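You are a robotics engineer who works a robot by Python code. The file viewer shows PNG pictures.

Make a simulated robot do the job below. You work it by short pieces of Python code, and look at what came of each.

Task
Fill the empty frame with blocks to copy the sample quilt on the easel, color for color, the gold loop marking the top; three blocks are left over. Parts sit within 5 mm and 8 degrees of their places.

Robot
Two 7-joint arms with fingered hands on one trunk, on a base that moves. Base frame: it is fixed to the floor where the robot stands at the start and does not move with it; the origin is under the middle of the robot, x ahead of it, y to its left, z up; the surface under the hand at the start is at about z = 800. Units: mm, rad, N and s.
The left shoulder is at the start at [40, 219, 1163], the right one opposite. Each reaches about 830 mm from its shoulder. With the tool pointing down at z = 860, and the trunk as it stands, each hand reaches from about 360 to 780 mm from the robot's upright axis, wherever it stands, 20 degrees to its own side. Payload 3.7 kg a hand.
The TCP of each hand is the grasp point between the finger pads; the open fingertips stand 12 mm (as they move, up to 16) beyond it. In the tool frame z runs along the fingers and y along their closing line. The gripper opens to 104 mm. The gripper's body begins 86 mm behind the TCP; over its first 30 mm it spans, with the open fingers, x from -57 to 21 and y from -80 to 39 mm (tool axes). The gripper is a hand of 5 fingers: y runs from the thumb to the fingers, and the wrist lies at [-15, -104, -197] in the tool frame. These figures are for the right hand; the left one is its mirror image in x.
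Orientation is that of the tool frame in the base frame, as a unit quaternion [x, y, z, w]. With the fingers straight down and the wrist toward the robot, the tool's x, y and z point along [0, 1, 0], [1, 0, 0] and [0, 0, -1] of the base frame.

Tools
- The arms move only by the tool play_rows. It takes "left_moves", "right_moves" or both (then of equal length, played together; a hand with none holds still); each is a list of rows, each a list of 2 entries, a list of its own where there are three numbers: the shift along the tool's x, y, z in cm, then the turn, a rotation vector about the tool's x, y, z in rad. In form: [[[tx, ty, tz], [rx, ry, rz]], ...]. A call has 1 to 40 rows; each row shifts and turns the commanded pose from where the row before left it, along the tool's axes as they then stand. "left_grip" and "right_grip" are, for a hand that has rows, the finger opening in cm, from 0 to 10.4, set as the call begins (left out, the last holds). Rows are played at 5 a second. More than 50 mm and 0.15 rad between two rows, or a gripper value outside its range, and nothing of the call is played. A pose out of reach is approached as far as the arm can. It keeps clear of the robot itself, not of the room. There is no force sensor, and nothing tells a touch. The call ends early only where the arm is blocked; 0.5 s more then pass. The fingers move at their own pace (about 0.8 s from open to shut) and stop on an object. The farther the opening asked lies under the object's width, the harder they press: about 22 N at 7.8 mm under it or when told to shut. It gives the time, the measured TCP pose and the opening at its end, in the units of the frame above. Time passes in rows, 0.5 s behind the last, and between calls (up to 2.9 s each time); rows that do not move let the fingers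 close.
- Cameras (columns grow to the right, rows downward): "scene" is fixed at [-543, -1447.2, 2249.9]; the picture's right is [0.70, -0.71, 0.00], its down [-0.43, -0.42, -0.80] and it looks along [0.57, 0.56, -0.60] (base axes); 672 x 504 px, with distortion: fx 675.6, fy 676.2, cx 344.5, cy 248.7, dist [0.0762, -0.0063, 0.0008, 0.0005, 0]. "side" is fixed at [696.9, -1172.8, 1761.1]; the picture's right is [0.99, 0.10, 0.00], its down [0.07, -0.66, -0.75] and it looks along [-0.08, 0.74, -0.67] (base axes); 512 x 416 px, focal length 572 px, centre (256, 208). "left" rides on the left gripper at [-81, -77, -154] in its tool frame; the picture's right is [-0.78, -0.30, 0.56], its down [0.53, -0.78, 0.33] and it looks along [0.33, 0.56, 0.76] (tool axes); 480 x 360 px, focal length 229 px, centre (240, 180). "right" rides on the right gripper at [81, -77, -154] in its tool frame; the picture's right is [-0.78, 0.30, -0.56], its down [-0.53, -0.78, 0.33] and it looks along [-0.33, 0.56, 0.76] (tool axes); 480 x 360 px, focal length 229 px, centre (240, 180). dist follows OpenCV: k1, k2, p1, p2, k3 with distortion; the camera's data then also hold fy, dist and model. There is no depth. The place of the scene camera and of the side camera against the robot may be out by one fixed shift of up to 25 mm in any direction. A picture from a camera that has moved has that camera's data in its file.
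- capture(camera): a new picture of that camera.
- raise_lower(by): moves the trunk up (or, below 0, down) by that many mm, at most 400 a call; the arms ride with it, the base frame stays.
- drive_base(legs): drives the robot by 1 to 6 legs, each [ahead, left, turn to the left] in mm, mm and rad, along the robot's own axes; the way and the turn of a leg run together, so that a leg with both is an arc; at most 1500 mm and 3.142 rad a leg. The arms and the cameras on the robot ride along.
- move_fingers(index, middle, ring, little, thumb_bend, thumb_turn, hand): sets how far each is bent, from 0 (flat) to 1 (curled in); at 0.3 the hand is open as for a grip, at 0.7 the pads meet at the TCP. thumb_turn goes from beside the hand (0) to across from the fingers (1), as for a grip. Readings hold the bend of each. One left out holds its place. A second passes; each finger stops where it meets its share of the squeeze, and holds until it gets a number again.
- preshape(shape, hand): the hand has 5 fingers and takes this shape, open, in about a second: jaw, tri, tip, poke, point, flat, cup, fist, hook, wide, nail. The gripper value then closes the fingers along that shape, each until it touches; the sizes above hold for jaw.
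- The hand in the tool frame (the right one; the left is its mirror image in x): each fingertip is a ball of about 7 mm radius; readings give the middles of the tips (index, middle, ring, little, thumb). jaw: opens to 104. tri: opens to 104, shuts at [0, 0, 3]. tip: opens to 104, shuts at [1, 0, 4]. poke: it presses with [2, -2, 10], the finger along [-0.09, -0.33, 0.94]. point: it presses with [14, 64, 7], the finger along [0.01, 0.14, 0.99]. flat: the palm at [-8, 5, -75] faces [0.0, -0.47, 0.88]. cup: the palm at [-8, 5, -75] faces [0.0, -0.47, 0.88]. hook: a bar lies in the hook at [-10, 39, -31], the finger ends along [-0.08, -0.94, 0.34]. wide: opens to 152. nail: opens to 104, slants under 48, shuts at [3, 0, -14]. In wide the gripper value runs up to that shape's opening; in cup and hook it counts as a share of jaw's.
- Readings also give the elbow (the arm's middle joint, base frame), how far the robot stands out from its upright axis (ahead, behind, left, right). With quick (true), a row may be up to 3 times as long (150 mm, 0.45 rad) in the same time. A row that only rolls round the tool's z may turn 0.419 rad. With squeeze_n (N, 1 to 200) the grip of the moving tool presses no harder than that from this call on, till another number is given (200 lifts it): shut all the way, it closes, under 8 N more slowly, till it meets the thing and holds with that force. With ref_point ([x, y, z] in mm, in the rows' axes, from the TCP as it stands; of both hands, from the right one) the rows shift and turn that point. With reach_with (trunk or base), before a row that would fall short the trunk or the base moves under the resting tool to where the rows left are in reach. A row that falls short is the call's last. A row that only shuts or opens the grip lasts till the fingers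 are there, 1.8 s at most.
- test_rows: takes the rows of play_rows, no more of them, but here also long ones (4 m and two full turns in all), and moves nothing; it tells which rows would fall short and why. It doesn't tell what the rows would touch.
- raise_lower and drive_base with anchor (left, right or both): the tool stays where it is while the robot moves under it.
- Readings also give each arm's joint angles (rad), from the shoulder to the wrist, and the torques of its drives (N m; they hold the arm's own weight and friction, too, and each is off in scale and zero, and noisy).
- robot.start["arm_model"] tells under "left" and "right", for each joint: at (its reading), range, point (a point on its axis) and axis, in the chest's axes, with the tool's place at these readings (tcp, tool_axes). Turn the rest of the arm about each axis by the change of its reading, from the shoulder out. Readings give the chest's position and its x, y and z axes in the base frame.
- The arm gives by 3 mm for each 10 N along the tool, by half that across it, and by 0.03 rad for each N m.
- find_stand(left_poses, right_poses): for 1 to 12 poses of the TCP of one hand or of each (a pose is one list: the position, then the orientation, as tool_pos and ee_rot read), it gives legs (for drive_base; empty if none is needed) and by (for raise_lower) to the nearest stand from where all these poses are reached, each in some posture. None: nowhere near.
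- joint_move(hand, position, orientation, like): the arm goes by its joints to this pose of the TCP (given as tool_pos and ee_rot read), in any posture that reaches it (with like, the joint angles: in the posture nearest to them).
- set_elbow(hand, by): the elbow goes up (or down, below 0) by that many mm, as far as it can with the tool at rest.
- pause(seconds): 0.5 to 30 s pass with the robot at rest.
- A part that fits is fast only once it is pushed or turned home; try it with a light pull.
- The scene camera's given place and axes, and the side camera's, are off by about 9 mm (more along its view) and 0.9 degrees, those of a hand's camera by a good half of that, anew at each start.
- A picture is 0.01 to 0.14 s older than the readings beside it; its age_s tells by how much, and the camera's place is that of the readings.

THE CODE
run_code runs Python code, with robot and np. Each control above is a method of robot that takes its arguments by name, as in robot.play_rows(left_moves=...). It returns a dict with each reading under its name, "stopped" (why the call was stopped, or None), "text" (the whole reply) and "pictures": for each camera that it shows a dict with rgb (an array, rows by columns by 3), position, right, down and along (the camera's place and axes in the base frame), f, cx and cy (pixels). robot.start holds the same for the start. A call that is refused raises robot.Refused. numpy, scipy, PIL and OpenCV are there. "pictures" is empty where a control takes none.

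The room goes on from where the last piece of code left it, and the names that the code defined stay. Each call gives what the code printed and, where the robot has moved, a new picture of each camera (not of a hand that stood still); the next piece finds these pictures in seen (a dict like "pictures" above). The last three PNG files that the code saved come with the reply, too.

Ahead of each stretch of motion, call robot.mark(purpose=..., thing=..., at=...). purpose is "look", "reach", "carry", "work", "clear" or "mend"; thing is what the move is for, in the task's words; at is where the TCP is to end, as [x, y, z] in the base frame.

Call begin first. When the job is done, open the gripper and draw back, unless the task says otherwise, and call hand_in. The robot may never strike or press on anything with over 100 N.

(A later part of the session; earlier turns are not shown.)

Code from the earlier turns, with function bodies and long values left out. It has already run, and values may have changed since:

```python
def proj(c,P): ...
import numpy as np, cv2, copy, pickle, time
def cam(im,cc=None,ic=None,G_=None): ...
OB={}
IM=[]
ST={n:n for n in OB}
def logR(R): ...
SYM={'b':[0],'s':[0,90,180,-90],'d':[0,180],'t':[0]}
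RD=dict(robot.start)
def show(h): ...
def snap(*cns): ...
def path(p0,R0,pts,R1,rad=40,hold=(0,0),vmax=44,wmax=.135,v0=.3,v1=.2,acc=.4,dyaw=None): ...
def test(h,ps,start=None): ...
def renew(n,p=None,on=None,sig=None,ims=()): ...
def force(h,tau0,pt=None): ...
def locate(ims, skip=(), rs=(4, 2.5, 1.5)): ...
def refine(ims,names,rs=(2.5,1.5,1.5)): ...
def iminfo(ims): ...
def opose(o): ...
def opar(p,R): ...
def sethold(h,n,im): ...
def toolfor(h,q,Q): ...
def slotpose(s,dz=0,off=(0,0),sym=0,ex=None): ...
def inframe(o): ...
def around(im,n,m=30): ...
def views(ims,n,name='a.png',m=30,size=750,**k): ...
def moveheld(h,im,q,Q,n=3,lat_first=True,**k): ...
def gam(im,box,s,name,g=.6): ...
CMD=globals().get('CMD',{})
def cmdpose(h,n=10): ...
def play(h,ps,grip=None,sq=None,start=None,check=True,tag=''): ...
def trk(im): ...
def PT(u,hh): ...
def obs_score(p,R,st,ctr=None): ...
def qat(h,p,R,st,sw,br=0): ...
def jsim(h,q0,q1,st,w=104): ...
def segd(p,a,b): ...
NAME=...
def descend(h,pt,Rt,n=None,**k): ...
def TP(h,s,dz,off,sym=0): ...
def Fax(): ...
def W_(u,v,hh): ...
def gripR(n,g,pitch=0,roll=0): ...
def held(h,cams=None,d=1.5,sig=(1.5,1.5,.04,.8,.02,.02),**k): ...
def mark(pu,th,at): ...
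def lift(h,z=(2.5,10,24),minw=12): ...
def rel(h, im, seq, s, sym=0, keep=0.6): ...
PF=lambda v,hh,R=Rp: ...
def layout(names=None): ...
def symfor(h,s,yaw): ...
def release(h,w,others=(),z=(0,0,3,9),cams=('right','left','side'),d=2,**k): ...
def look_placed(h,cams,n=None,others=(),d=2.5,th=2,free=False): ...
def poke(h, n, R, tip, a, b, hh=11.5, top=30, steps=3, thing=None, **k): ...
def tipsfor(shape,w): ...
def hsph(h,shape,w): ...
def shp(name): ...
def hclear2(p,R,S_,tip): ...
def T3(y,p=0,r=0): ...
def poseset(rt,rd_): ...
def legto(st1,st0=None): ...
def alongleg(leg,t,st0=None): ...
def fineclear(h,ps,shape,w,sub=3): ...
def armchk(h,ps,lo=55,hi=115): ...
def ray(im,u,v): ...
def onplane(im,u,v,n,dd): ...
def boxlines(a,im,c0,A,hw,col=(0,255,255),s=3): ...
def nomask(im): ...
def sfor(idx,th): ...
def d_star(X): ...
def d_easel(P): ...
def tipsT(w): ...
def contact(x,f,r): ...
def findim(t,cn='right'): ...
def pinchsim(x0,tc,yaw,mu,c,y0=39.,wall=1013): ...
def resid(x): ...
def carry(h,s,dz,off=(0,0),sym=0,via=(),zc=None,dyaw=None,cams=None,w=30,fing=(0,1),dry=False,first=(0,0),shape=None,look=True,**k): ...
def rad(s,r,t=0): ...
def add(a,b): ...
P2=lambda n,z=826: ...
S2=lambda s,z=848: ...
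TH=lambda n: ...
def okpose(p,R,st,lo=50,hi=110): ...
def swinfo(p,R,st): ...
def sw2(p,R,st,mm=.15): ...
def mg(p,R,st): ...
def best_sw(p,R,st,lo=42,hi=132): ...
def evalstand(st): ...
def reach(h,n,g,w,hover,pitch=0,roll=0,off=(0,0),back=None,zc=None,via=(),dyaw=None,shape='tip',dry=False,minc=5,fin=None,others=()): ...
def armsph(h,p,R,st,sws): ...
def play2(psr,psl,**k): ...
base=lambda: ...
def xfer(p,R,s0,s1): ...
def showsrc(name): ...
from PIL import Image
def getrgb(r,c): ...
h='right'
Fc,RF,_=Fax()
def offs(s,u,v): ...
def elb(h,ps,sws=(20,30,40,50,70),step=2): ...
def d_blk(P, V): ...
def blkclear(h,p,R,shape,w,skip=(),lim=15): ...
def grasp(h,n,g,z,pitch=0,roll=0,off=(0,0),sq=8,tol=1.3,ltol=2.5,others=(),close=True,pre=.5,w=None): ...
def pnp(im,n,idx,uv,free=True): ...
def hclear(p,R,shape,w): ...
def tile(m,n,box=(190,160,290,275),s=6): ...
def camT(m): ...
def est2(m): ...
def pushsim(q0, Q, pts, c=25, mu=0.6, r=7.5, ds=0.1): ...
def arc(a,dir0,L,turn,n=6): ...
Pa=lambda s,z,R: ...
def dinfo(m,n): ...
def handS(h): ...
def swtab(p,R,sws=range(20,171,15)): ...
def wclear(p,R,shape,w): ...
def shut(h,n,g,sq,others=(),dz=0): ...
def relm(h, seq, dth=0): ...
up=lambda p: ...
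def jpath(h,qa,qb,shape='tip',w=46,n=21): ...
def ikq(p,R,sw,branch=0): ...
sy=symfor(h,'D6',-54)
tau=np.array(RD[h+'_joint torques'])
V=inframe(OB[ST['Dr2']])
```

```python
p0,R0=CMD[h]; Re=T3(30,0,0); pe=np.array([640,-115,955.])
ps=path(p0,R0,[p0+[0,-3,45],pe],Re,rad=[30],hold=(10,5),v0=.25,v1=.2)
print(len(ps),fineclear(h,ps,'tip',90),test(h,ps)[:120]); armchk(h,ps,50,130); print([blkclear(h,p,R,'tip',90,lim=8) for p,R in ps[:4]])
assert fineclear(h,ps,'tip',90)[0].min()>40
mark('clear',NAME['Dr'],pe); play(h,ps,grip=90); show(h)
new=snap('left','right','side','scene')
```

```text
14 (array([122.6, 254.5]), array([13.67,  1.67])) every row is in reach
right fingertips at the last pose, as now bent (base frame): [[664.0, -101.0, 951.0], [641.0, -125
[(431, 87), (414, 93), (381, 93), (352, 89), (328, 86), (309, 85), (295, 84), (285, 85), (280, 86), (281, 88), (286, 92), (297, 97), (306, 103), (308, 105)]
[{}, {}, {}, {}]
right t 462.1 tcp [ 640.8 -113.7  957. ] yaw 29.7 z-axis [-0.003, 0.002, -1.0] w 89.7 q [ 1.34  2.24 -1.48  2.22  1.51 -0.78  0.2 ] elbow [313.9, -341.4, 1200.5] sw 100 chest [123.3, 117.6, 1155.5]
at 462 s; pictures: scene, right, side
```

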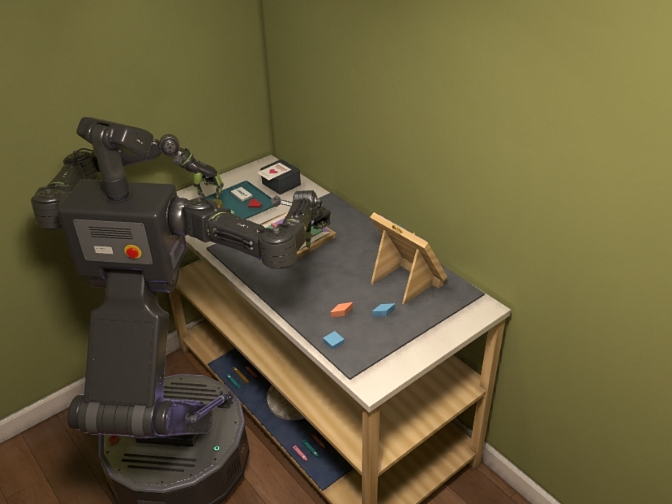

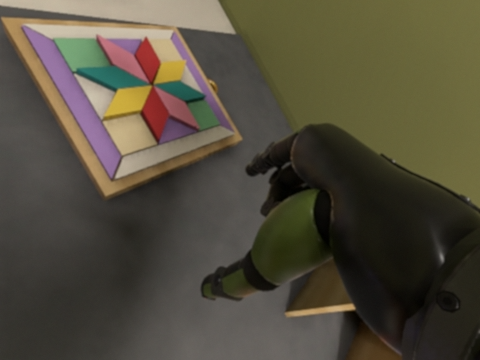

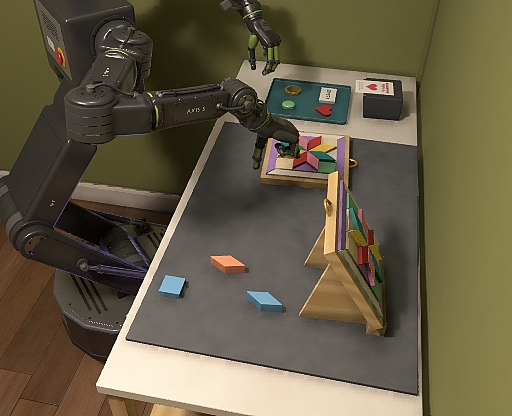

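```python
SL=dict(Bp2='Btop',Bp1='Bbot',Bw1='Bright',Bw2='Bleft',Sc1='Sbr',Sc2='Stl',Sg1='Str',Sg2='Sbl',Tw1='Ttop',Tw2='Tbot',Tp1='Tright',Tp2='Tleft',Dt1='D0',Dp2='D1',Dr1='D2',Dy1='D3',Dt2='D4',Dp1='D5',Dr2='D6',Dy2='D7')
OB[ST['Dr2']]['p'][3:]=0
use=new[:3]; nm=list(SL)
for m in nm: renew(m,ims=new,sig=[1,1,.006 if m[0]=='B' else .03,1e-3,1e-5,1e-5])
locate(use); sd=refine(use,nm); iminfo(use)
for m,s in SL.items():
    o=OB[ST[m]]; q,Q=opose(o); best=None
    for sy_ in SYM[o['t']]:
        pt,Rt=slotpose(s,dz=0,off=(0,0),sym=sy_); a=np.degrees(logR(Q@Rt.T)[2])
        if best is None or abs(a)<abs(best[0]): best=(a,((q-pt)@RF)[:2])
    print(m,s,'off %.1f'%np.linalg.norm(best[1]),best[1].round(1),'turn %.1f'%best[0])
views(use[:2],'F','a.png',m=10,size=930)
# heights and tilts, let free
for m in nm: renew(m,ims=new,sig=[1,1,.006 if m[0]=='B' else .03,2,.02 if m[0]=='B' else .05,.02 if m[0]=='B' else .05])
sd=refine(use,nm)
print({m:(OB[ST[m]]['p'][3:]*[1,57.3,57.3]).round(1).tolist() for m in nm})
# top view from the left camera
def topview(im,hh,s=4,r=125):
    u=np.arange(-r,r,1/s); UU,VV=np.meshgrid(-u,-u,indexing='ij'); P=Fc+np.stack([UU,VV,np.full_like(UU,hh)],-1).reshape(-1,3)@RF.T
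    uv=proj(cam(im),P).astype(np.float32).reshape(len(u),len(u),2); return cv2.remap(im['c']['rgb'],uv[...,0],uv[...,1],cv2.INTER_CUBIC)
Image.fromarray(np.hstack([topview(new[0],17,3),topview(new[1],17,3)])).save('b.png')
```

```text
[('left', [0.17, 602.0], [-0.2, 0.6, 0.4, -0.6, -0.8, -0.0]), ('right', [0.24, 696.0], [1.0, 0.3, -0.8, -0.6, -0.2, 1.1]), ('side', [0.24, 281.0], [0.0, 0.0, 0.0, 0.0, 0.0, 0.0])]
Bp2 Btop off 0.8 [ 0.1 -0.8] turn -0.2
Bp1 Bbot off 1.1 [0.  1.1] turn -0.0
Bw1 Bright off 1.0 [ 1. -0.] turn -0.1
Bw2 Bleft off 0.8 [0.8 0.2] turn -0.0
Sc1 Sbr off 0.7 [-0.   0.7] turn 0.2
Sc2 Stl off 1.0 [1.  0.3] turn 0.2
Sg1 Str off 0.9 [-0.8  0.4] turn -0.8
Sg2 Sbl off 0.4 [0.  0.4] turn 0.1
Tw1 Ttop off 1.1 [0.6 0.9] turn -0.0
Tw2 Tbot off 0.4 [-0.2  0.4] turn 0.4
Tp1 Tright off 1.1 [-1.1  0.3] turn -0.5
Tp2 Tleft off 0.9 [-0.9 -0.1] turn 0.0
Dt1 D0 off 2.3 [-2.2  0.7] turn 0.5
Dp2 D1 off 1.0 [-0.1 -1. ] turn -0.3
Dr1 D2 off 1.2 [0.7 1. ] turn -1.4
Dy1 D3 off 1.2 [ 1.  -0.5] turn -1.4
Dt2 D4 off 2.2 [ 1.4 -1.7] turn -0.3
Dp1 D5 off 1.1 [-1.1 -0.1] turn -0.6
Dr2 D6 off 1.9 [ 1.  -1.7] turn 0.2
Dy2 D7 off 0.7 [0.7 0. ] turn 1.3
{'Bp2': [-0.1, 0.0, -0.0], 'Bp1': [0.9, 0.6, 0.9], 'Bw1': [0.1, -0.1, 0.1], 'Bw2': [-0.1, 0.6, 0.1], 'Sc1': [0.2, -0.7, -0.1], 'Sc2': [0.0, 0.8, -0.5], 'Sg1': [0.3, -1.2, -0.4], 'Sg2': [0.0, 0.7, 0.5], 'Tw1': [-0.1, 0.1, 0.2], 'Tw2': [0.3, -0.3, -0.3], 'Tp1': [0.1, -1.0, 0.2], 'Tp2': [-0.2, -0.3, 0.4], 'Dt1': [-0.1, 0.4, -0.5], 'Dp2': [0.3, 0.7, -0.6], 'Dr1': [0.2, -0.0, -0.8], 'Dy1': [0.3, 0.3, -0.3], 'Dt2': [0.5, -0.3, -0.6], 'Dp1': [0.0, 0.5, -0.4], 'Dr2': [0.1, -0.5, -0.3], 'Dy2': [0.2, 0.4, 0.3]}
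at 462 s; pictures: a.png, b.png
```

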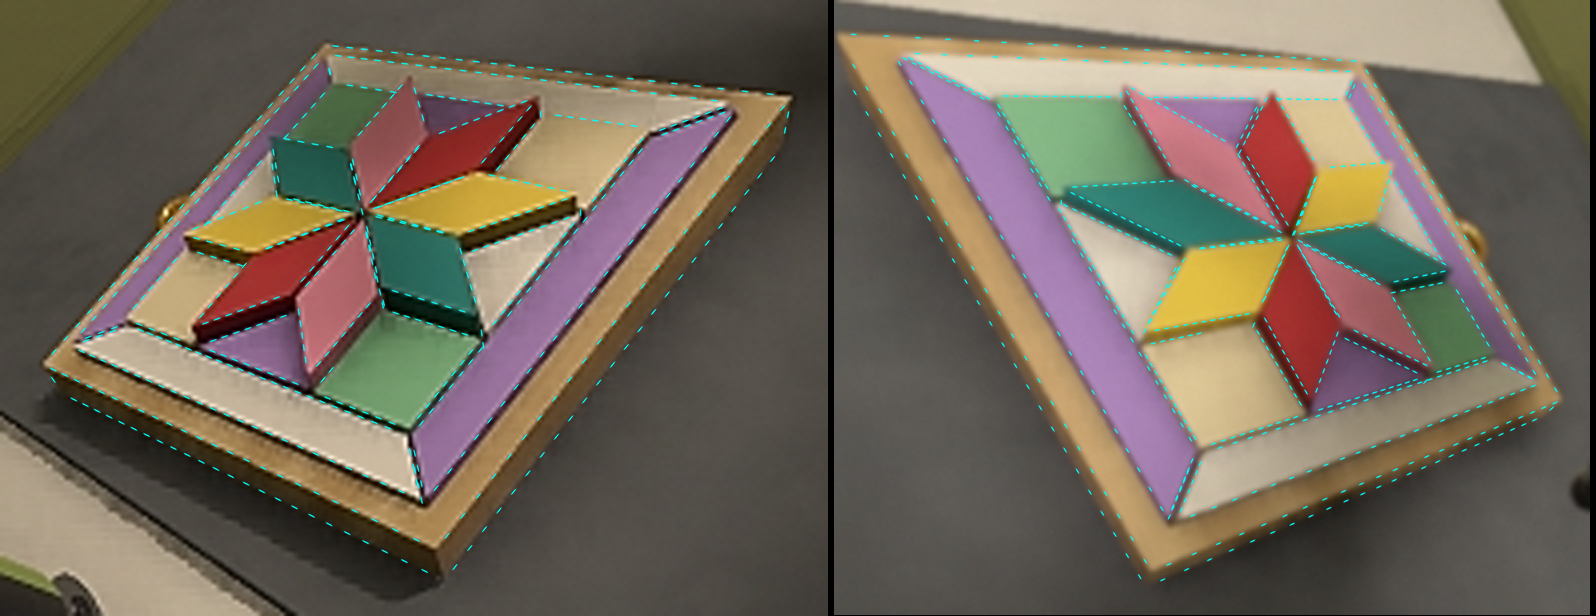

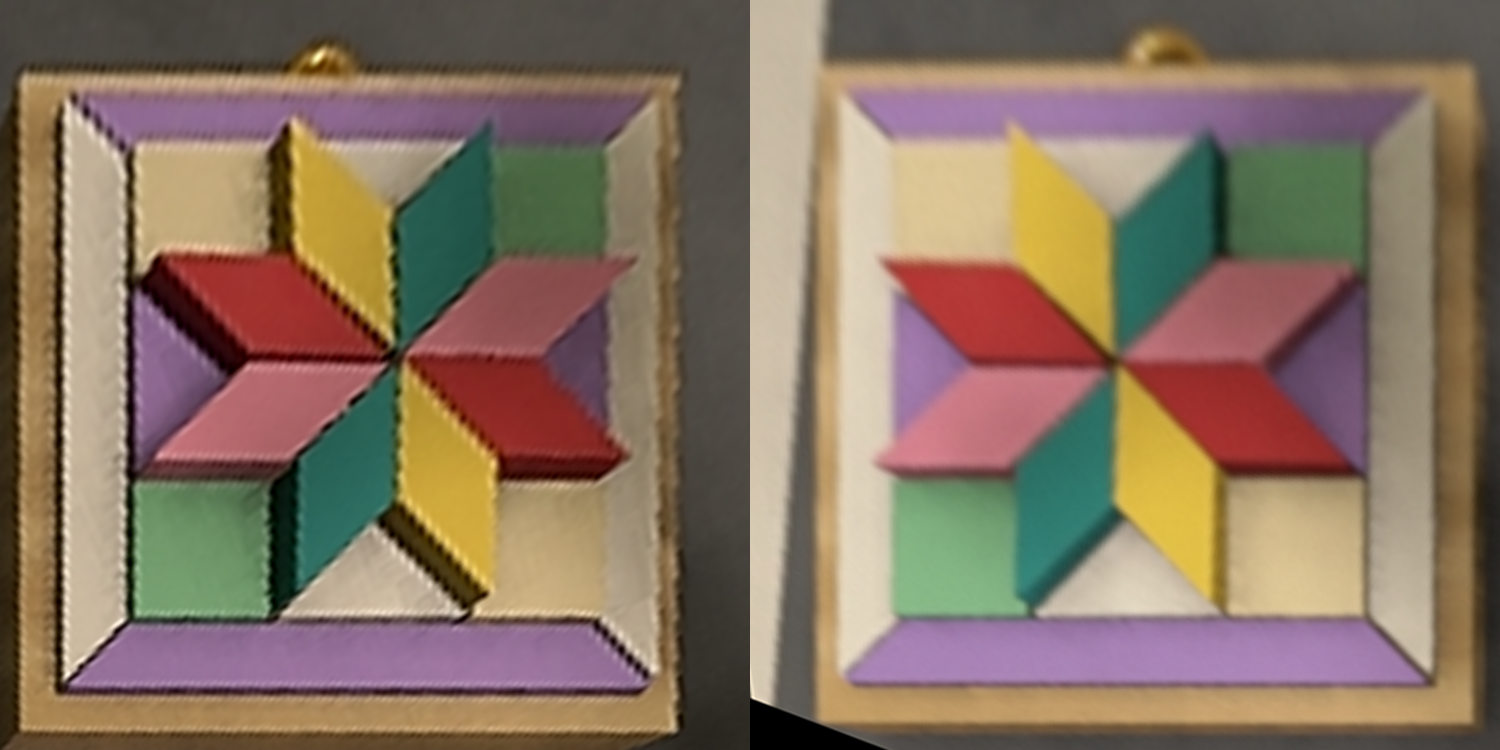

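```python
s0=robot.start['pictures']
A=[np.array(s0['side']['rgb'])[50:400,100:440],new[2]['c']['rgb'][50:400,100:440]]
Image.fromarray(cv2.resize(np.hstack(A),None,fx=2.6,fy=2.6,interpolation=cv2.INTER_CUBIC)).save('a.png')
# stored hand-camera pictures that face the sample
cands=[]
for i,m in enumerate(IM):
    if m['cam'] not in('left','right'): continue
    c=cam(m); t=np.array([860,-350,910.]); d=t-c['position']
    if d@c['along']<=0: continue
    uv=proj(c,t[None])[0]
    if 40<uv[0]<440 and 40<uv[1]<320: cands.append((round(float(-(d/np.linalg.norm(d))@np.array([.93,0,.37])),2),i,uv.round().tolist()))
cands.sort(reverse=True); print(cands[:8])
Image.fromarray(cv2.resize(np.hstack([(255*(IM[i]['c']['rgb']/255.)**.7).astype(np.uint8) for _,i,_ in cands[:6:3]]),None,fx=1.9,fy=1.9,interpolation=cv2.INTER_CUBIC)).save('b.png')
gam(new[2],(315,170,395,330),6,'c.png',.7)
```

```text
[(0.41, 199, [342.0, 78.0]), (0.39, 201, [361.0, 63.0]), (0.38, 200, [360.0, 63.0]), (-0.12, 384, [371.0, 72.0]), (-0.13, 393, [376.0, 68.0]), (-0.13, 390, [379.0, 65.0]), (-0.13, 387, [377.0, 67.0]), (-0.13, 374, [414.0, 108.0])]
at 462 s; pictures: a.png, b.png, c.png
```

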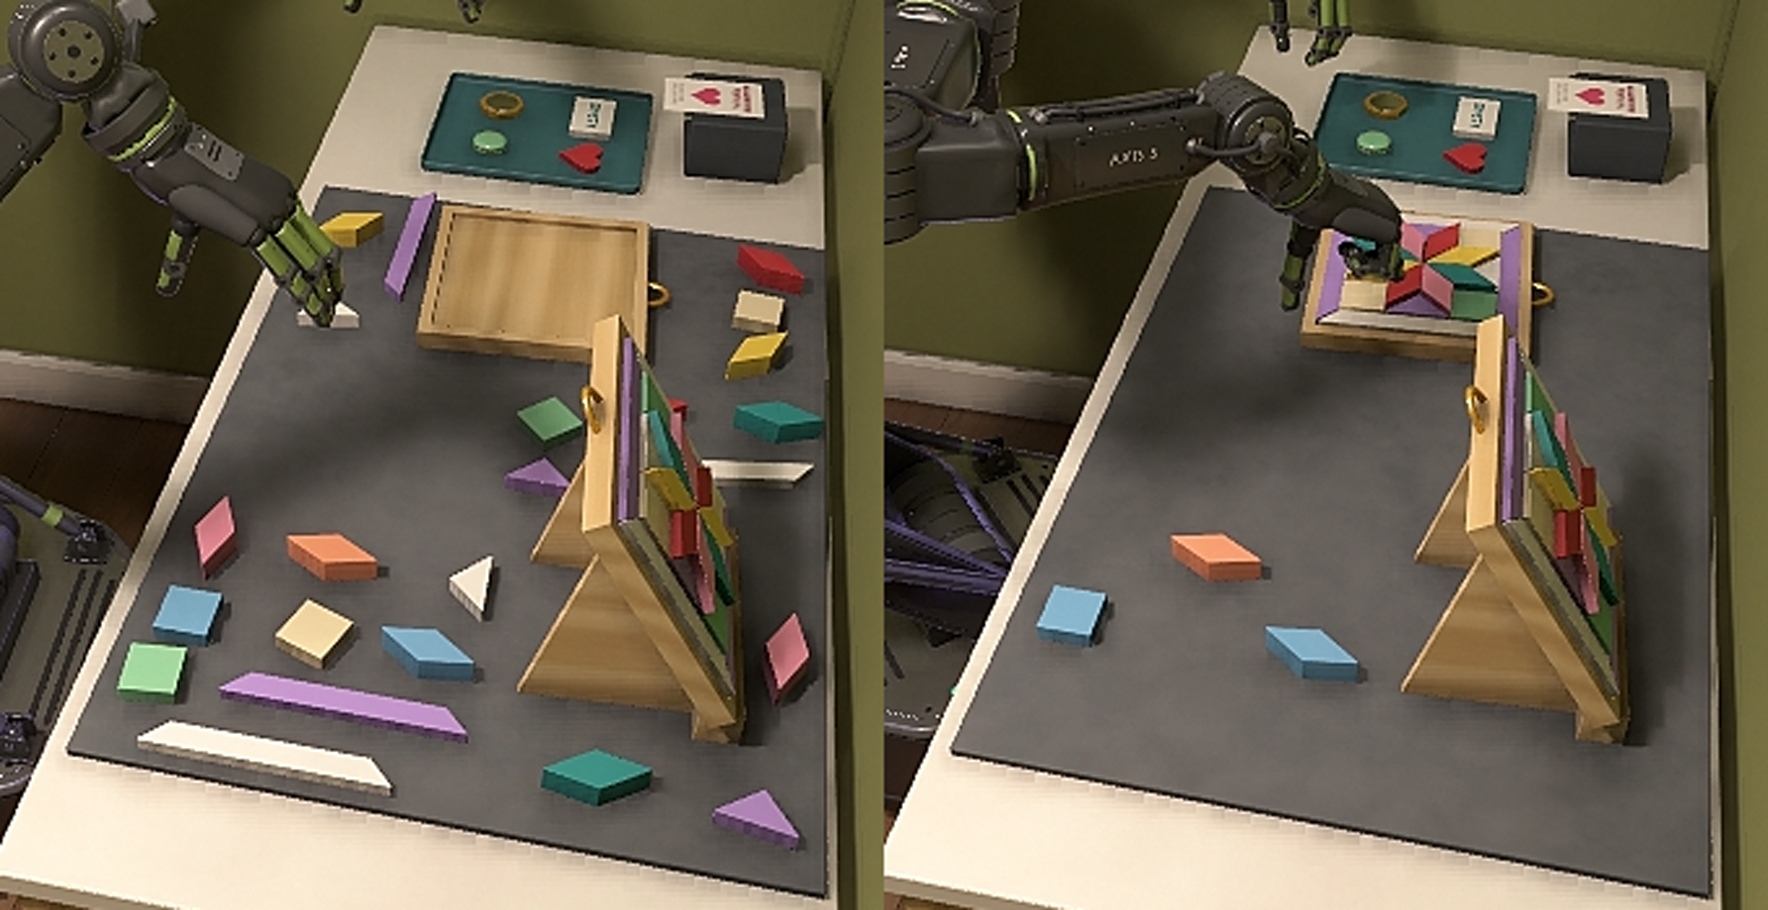

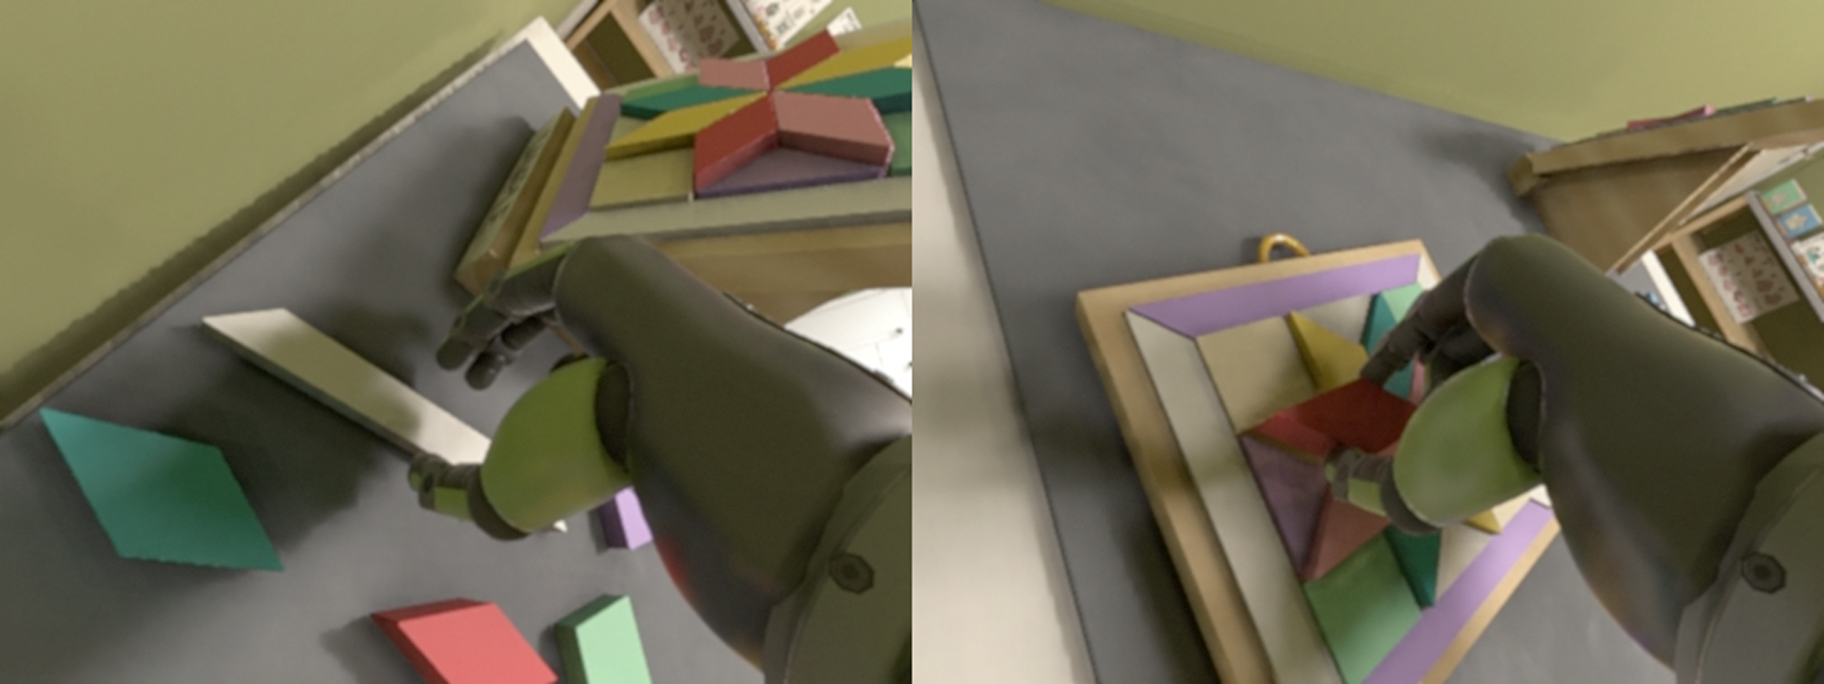

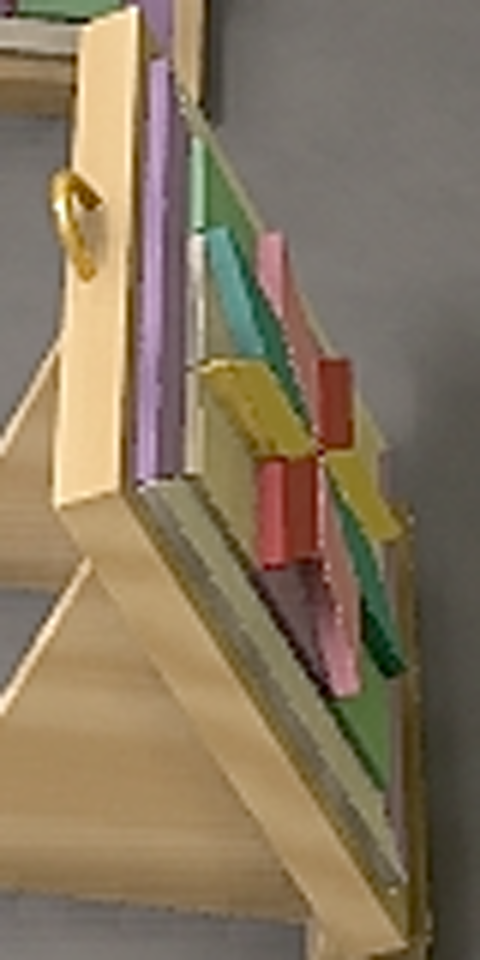

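Request:
hand_in()

```text
Handed in.
```

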